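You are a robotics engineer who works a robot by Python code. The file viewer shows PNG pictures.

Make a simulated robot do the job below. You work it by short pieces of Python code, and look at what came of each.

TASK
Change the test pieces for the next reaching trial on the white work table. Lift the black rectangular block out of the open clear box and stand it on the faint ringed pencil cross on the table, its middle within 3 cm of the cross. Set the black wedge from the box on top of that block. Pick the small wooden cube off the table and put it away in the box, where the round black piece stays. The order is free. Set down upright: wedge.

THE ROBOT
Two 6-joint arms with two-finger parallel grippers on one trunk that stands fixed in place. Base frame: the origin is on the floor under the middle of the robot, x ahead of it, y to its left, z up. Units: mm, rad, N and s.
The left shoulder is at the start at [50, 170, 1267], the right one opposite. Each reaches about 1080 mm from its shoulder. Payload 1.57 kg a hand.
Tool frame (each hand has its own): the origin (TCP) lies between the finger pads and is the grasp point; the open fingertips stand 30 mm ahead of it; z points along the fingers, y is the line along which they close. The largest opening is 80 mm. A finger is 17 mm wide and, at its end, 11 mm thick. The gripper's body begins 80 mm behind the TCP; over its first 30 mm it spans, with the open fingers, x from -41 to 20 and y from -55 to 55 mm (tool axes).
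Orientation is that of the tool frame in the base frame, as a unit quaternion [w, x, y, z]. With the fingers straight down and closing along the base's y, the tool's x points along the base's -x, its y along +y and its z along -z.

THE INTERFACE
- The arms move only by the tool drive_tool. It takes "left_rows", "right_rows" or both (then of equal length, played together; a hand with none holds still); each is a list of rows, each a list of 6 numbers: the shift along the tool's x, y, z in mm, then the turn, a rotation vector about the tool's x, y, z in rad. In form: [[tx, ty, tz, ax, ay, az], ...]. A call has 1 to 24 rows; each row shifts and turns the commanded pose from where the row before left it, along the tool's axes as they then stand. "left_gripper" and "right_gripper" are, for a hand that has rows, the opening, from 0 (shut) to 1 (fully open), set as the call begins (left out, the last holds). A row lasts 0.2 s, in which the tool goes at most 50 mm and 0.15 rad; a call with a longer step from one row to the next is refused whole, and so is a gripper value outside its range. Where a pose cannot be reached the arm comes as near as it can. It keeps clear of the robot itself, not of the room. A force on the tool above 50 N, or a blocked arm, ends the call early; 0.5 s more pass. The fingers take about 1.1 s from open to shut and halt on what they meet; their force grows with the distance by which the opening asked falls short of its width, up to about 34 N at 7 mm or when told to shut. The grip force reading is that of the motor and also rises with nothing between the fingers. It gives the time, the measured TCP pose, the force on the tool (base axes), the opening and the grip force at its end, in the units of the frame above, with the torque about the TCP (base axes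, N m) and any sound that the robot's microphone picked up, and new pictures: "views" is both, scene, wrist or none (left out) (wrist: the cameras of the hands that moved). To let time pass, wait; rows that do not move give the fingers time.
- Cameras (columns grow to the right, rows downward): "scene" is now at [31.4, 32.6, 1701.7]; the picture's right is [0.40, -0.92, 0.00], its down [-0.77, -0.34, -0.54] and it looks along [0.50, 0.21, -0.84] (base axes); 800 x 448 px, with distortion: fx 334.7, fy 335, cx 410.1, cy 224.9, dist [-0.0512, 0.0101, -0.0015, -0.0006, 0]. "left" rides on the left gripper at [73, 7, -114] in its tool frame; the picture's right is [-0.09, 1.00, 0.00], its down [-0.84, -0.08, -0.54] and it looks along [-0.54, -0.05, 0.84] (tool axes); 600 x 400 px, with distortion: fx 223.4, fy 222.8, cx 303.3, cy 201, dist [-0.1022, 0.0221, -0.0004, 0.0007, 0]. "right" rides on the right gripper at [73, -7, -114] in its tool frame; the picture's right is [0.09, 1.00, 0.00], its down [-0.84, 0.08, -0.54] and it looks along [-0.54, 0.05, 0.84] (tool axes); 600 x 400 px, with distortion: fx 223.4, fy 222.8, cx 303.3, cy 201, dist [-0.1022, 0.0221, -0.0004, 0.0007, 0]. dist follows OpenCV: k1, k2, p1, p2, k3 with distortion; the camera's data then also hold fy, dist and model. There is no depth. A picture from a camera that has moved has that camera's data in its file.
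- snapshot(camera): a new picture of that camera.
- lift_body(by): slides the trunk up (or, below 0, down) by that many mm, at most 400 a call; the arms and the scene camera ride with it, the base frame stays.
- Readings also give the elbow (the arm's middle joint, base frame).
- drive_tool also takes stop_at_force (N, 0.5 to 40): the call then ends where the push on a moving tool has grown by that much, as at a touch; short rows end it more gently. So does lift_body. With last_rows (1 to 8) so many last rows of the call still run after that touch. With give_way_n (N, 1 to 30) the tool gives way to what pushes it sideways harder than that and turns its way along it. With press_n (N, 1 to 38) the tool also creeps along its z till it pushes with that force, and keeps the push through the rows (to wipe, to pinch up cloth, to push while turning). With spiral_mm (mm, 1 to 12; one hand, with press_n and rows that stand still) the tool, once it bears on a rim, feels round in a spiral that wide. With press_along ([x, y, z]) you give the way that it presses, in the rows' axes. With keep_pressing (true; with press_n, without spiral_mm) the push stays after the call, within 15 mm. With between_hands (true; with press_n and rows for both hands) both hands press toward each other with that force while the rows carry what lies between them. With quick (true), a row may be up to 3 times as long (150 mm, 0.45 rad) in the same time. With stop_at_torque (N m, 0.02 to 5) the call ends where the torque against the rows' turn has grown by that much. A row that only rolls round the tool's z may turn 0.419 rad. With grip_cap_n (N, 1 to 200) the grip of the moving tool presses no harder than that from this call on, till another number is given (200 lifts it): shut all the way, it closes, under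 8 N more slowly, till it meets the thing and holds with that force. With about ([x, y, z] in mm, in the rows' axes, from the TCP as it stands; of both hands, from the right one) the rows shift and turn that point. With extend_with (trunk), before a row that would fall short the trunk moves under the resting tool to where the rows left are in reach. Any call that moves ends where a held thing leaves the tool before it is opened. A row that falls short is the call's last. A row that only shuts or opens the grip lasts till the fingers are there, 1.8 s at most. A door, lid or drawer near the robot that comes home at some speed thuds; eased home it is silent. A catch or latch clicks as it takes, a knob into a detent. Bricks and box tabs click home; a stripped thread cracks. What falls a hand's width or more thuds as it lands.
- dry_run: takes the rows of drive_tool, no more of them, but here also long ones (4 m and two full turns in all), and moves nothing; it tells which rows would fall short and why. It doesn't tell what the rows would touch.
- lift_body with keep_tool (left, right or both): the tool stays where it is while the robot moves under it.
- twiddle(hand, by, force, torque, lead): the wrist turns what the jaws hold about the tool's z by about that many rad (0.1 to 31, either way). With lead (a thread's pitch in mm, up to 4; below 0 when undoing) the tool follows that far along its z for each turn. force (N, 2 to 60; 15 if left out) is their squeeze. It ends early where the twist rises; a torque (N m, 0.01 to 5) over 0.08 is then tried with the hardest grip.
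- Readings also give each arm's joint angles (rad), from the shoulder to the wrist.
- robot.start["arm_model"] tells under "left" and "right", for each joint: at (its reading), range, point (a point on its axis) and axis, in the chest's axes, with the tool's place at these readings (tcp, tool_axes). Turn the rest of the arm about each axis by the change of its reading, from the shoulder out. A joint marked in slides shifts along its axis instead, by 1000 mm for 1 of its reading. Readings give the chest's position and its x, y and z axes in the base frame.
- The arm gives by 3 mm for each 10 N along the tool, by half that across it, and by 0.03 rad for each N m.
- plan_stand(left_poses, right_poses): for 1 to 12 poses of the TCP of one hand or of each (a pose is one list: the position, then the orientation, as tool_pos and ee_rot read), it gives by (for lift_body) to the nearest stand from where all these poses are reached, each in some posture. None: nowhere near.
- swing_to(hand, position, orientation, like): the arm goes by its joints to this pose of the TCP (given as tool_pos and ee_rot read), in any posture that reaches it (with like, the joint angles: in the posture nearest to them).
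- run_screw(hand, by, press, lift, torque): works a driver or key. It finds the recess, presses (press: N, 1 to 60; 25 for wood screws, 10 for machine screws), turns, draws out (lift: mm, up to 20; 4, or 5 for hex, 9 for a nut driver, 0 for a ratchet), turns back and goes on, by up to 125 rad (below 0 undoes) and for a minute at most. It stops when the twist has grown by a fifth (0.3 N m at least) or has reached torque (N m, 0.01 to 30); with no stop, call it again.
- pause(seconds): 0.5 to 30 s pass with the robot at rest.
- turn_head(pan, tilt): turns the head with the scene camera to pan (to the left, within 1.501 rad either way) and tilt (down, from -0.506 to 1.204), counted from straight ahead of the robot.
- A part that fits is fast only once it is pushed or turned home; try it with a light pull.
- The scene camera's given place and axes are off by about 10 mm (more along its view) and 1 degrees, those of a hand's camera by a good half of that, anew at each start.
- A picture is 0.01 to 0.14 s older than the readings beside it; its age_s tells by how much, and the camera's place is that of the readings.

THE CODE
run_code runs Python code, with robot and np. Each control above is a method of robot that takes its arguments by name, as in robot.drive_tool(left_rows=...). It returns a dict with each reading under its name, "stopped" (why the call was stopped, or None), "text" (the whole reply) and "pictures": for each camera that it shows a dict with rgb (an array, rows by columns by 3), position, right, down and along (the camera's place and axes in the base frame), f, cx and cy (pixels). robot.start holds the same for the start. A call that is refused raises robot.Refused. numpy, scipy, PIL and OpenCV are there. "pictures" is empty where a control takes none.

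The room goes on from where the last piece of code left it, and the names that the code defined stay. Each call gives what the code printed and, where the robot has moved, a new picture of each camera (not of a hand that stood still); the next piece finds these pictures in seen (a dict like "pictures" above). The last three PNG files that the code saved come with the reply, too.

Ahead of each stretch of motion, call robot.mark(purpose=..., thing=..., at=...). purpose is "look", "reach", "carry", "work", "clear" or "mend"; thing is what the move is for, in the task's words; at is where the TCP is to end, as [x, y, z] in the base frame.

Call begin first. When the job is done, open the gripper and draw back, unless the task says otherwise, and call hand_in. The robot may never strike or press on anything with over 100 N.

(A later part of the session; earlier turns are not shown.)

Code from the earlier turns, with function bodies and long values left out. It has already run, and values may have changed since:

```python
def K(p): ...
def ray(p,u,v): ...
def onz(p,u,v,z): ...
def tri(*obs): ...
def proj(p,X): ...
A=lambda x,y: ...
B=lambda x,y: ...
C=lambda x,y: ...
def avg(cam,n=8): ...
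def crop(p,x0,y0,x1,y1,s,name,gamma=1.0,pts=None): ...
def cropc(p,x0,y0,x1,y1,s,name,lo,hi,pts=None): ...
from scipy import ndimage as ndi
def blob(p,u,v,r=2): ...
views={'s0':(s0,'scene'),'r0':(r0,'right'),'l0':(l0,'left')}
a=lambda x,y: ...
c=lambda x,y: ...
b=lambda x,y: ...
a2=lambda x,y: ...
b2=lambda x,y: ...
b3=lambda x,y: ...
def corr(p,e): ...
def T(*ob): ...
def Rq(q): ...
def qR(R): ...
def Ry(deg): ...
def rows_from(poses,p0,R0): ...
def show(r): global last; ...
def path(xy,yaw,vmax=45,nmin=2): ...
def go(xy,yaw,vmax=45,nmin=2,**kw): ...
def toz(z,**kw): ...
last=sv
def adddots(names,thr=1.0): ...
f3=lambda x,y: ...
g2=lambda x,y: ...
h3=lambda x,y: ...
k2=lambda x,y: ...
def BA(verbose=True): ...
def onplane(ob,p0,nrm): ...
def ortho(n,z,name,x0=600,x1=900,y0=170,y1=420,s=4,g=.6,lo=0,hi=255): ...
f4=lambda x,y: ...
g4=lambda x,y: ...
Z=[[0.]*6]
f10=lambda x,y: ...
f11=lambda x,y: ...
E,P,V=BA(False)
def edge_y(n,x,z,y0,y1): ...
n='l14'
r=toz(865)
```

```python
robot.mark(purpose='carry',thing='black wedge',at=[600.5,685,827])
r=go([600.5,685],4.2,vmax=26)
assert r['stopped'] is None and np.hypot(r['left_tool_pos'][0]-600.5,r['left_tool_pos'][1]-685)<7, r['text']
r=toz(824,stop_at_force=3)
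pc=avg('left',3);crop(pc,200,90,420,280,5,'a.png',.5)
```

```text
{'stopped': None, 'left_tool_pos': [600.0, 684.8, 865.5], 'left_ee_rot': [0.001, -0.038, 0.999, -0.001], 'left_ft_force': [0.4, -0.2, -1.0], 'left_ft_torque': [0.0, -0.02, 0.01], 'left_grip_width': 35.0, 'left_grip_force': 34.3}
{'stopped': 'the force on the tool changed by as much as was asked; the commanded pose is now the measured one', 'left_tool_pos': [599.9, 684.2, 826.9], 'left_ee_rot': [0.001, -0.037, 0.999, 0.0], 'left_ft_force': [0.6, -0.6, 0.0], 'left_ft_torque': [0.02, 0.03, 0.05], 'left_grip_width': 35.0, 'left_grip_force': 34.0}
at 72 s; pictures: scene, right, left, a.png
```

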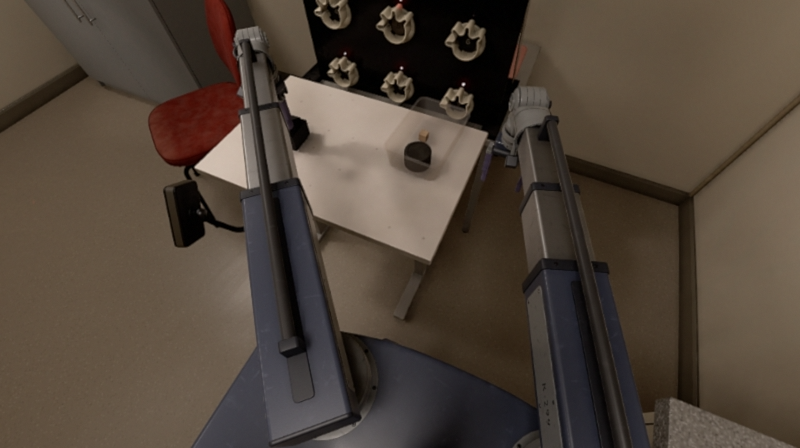

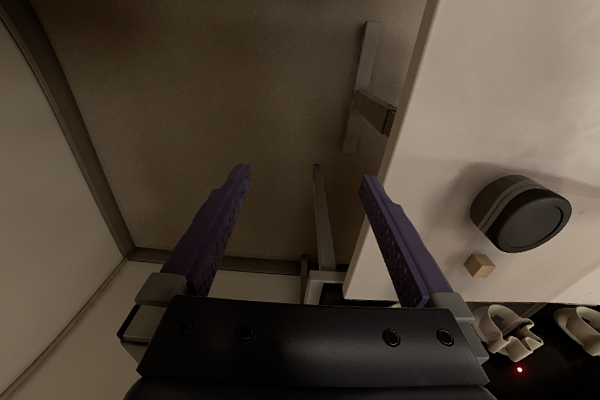

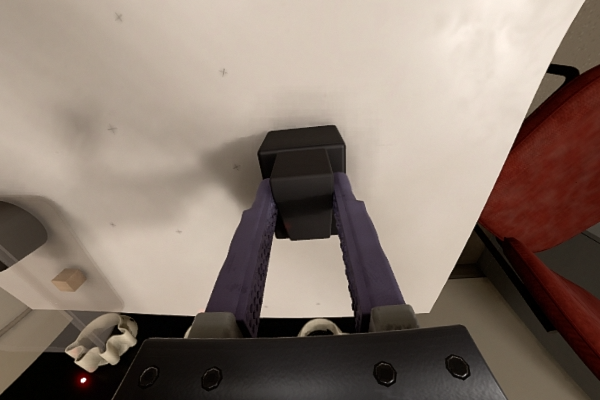

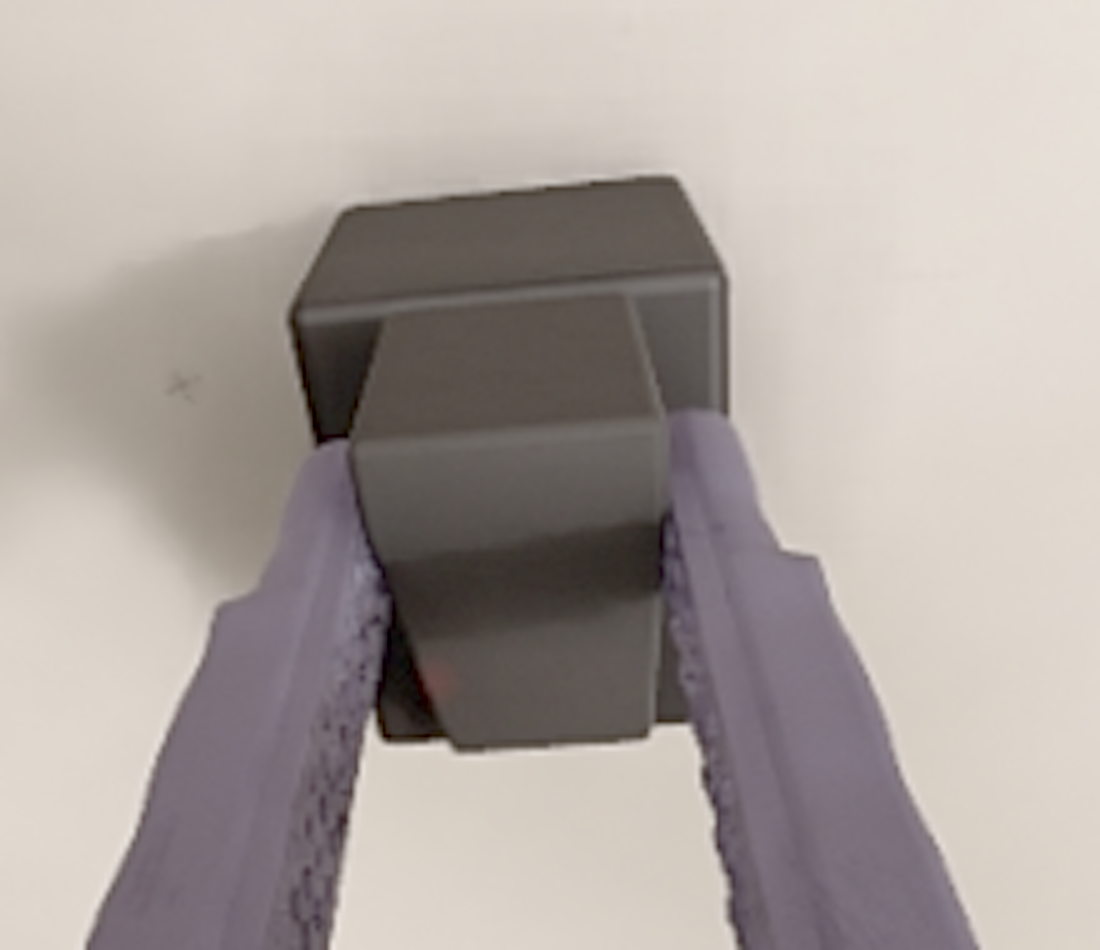

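```python
robot.mark(purpose='clear',thing='black wedge',at=[600,684,970])
r=robot.drive_tool(left_rows=Z,left_gripper=1);show(r)
toz(970)
for n,cn in[('l16','left'),('r16','right'),('s16','scene')]:
    views[n]=(avg(cn,5),cn);V[n]=corr(views[n][0],E[cn])
ortho('l16',784,'a.png',550,700,620,760,6,.5)
crop(V['r16'],370,110,600,260,5,'b.png',.55)
ortho('s16',782,'c.png',600,900,170,420,3,.7)
print(P['ring'])
```

```text
{'stopped': None, 'left_tool_pos': [600.0, 684.6, 827.0], 'left_ee_rot': [0.001, -0.038, 0.999, -0.002], 'left_ft_force': [-0.2, -0.4, 0.7], 'left_ft_torque': [-0.05, 0.02, -0.01], 'left_grip_width': 79.1, 'left_grip_force': 0.1}
{'stopped': None, 'left_tool_pos': [599.8, 686.2, 969.2], 'left_ee_rot': [0.0, -0.038, 0.999, -0.001], 'left_ft_force': [0.8, 0.6, 0.7], 'left_ft_torque': [0.0, 0.02, 0.0], 'left_grip_width': 79.1, 'left_grip_force': 0.1}
[620.98221001 691.79394967 725.89551915]
at 76 s; pictures: scene, right, left, a.png, b.png, c.png
```

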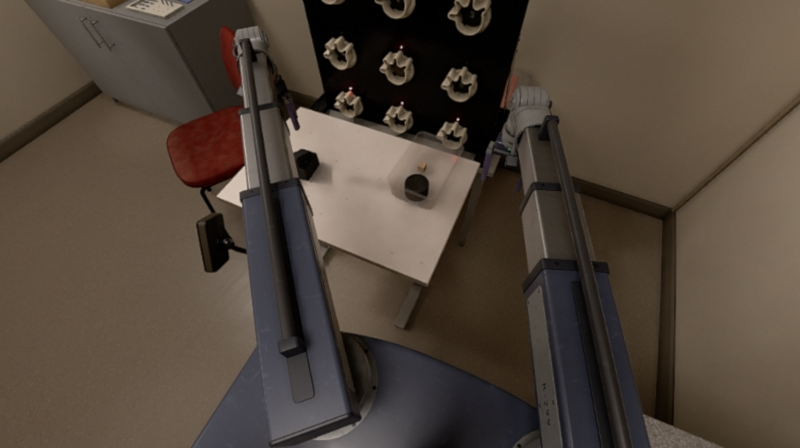

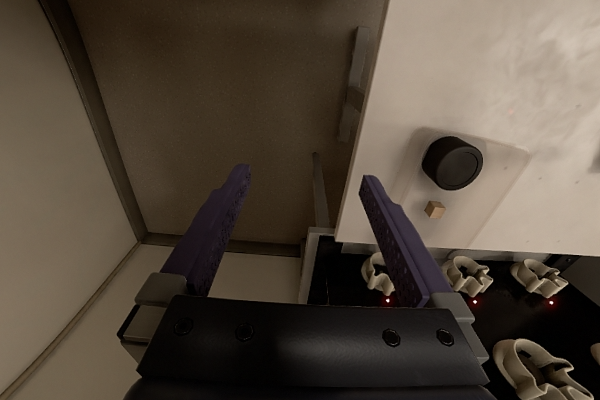

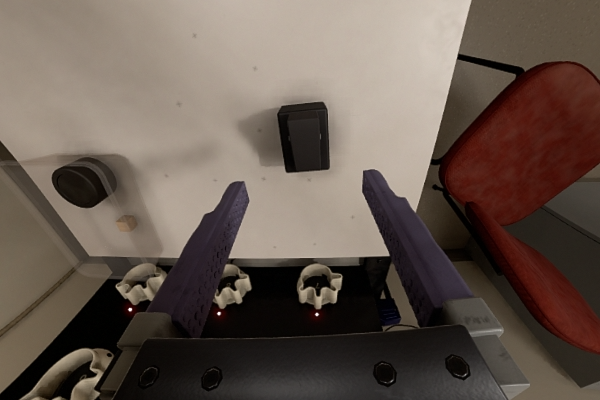

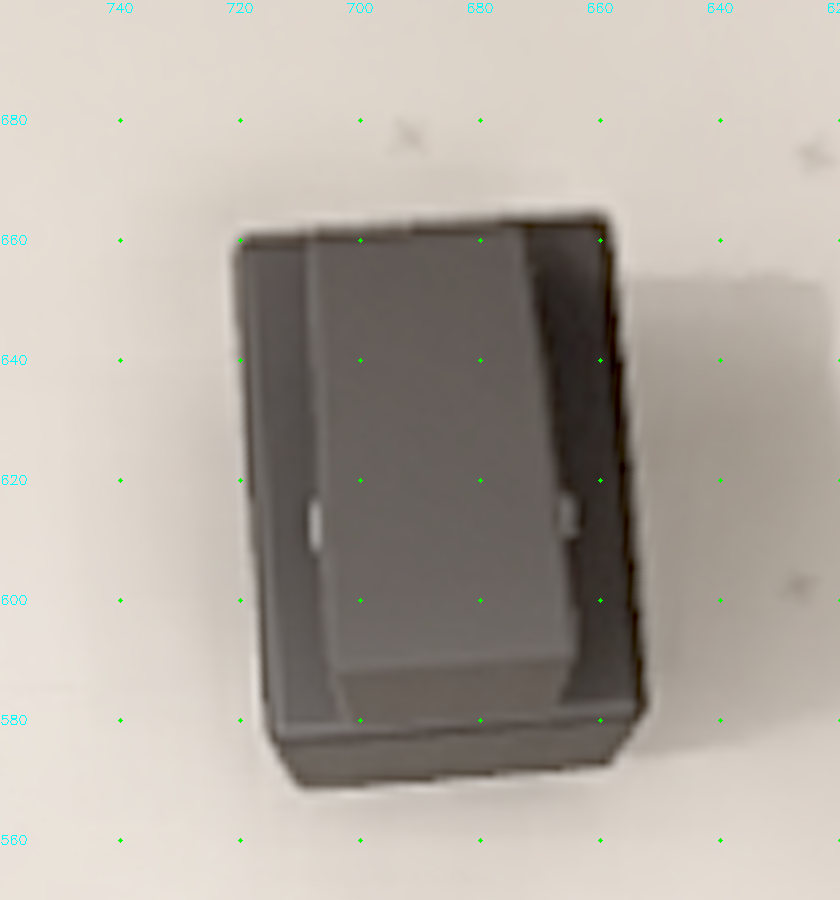

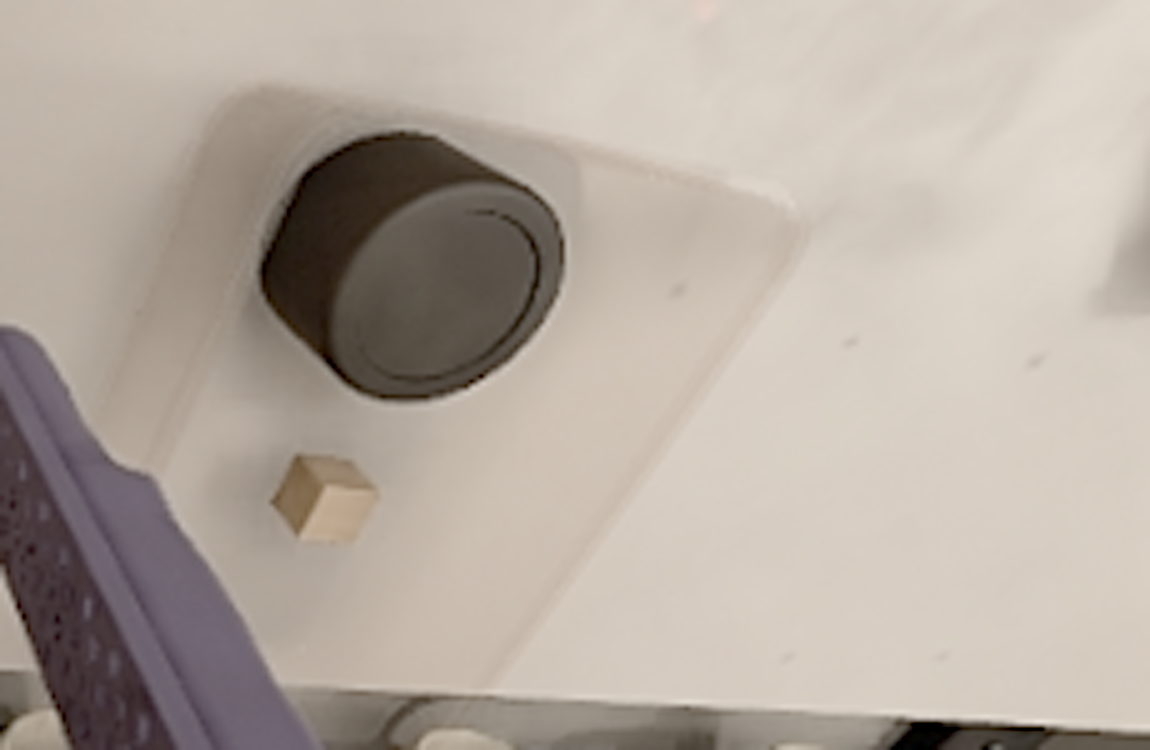

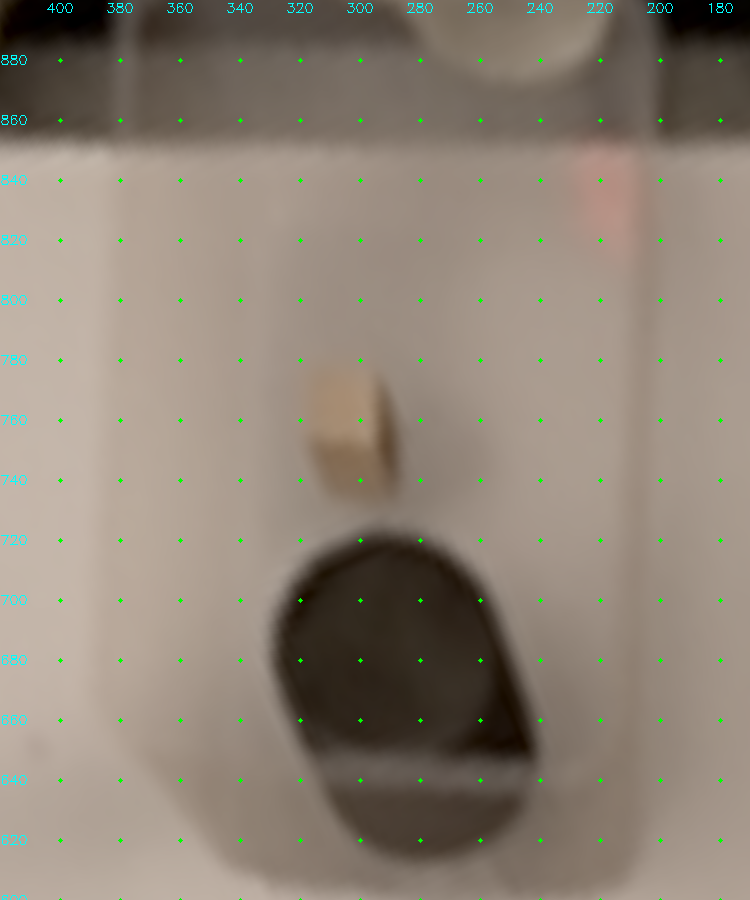

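Request:
hand_in()

```text
Handed in.
```

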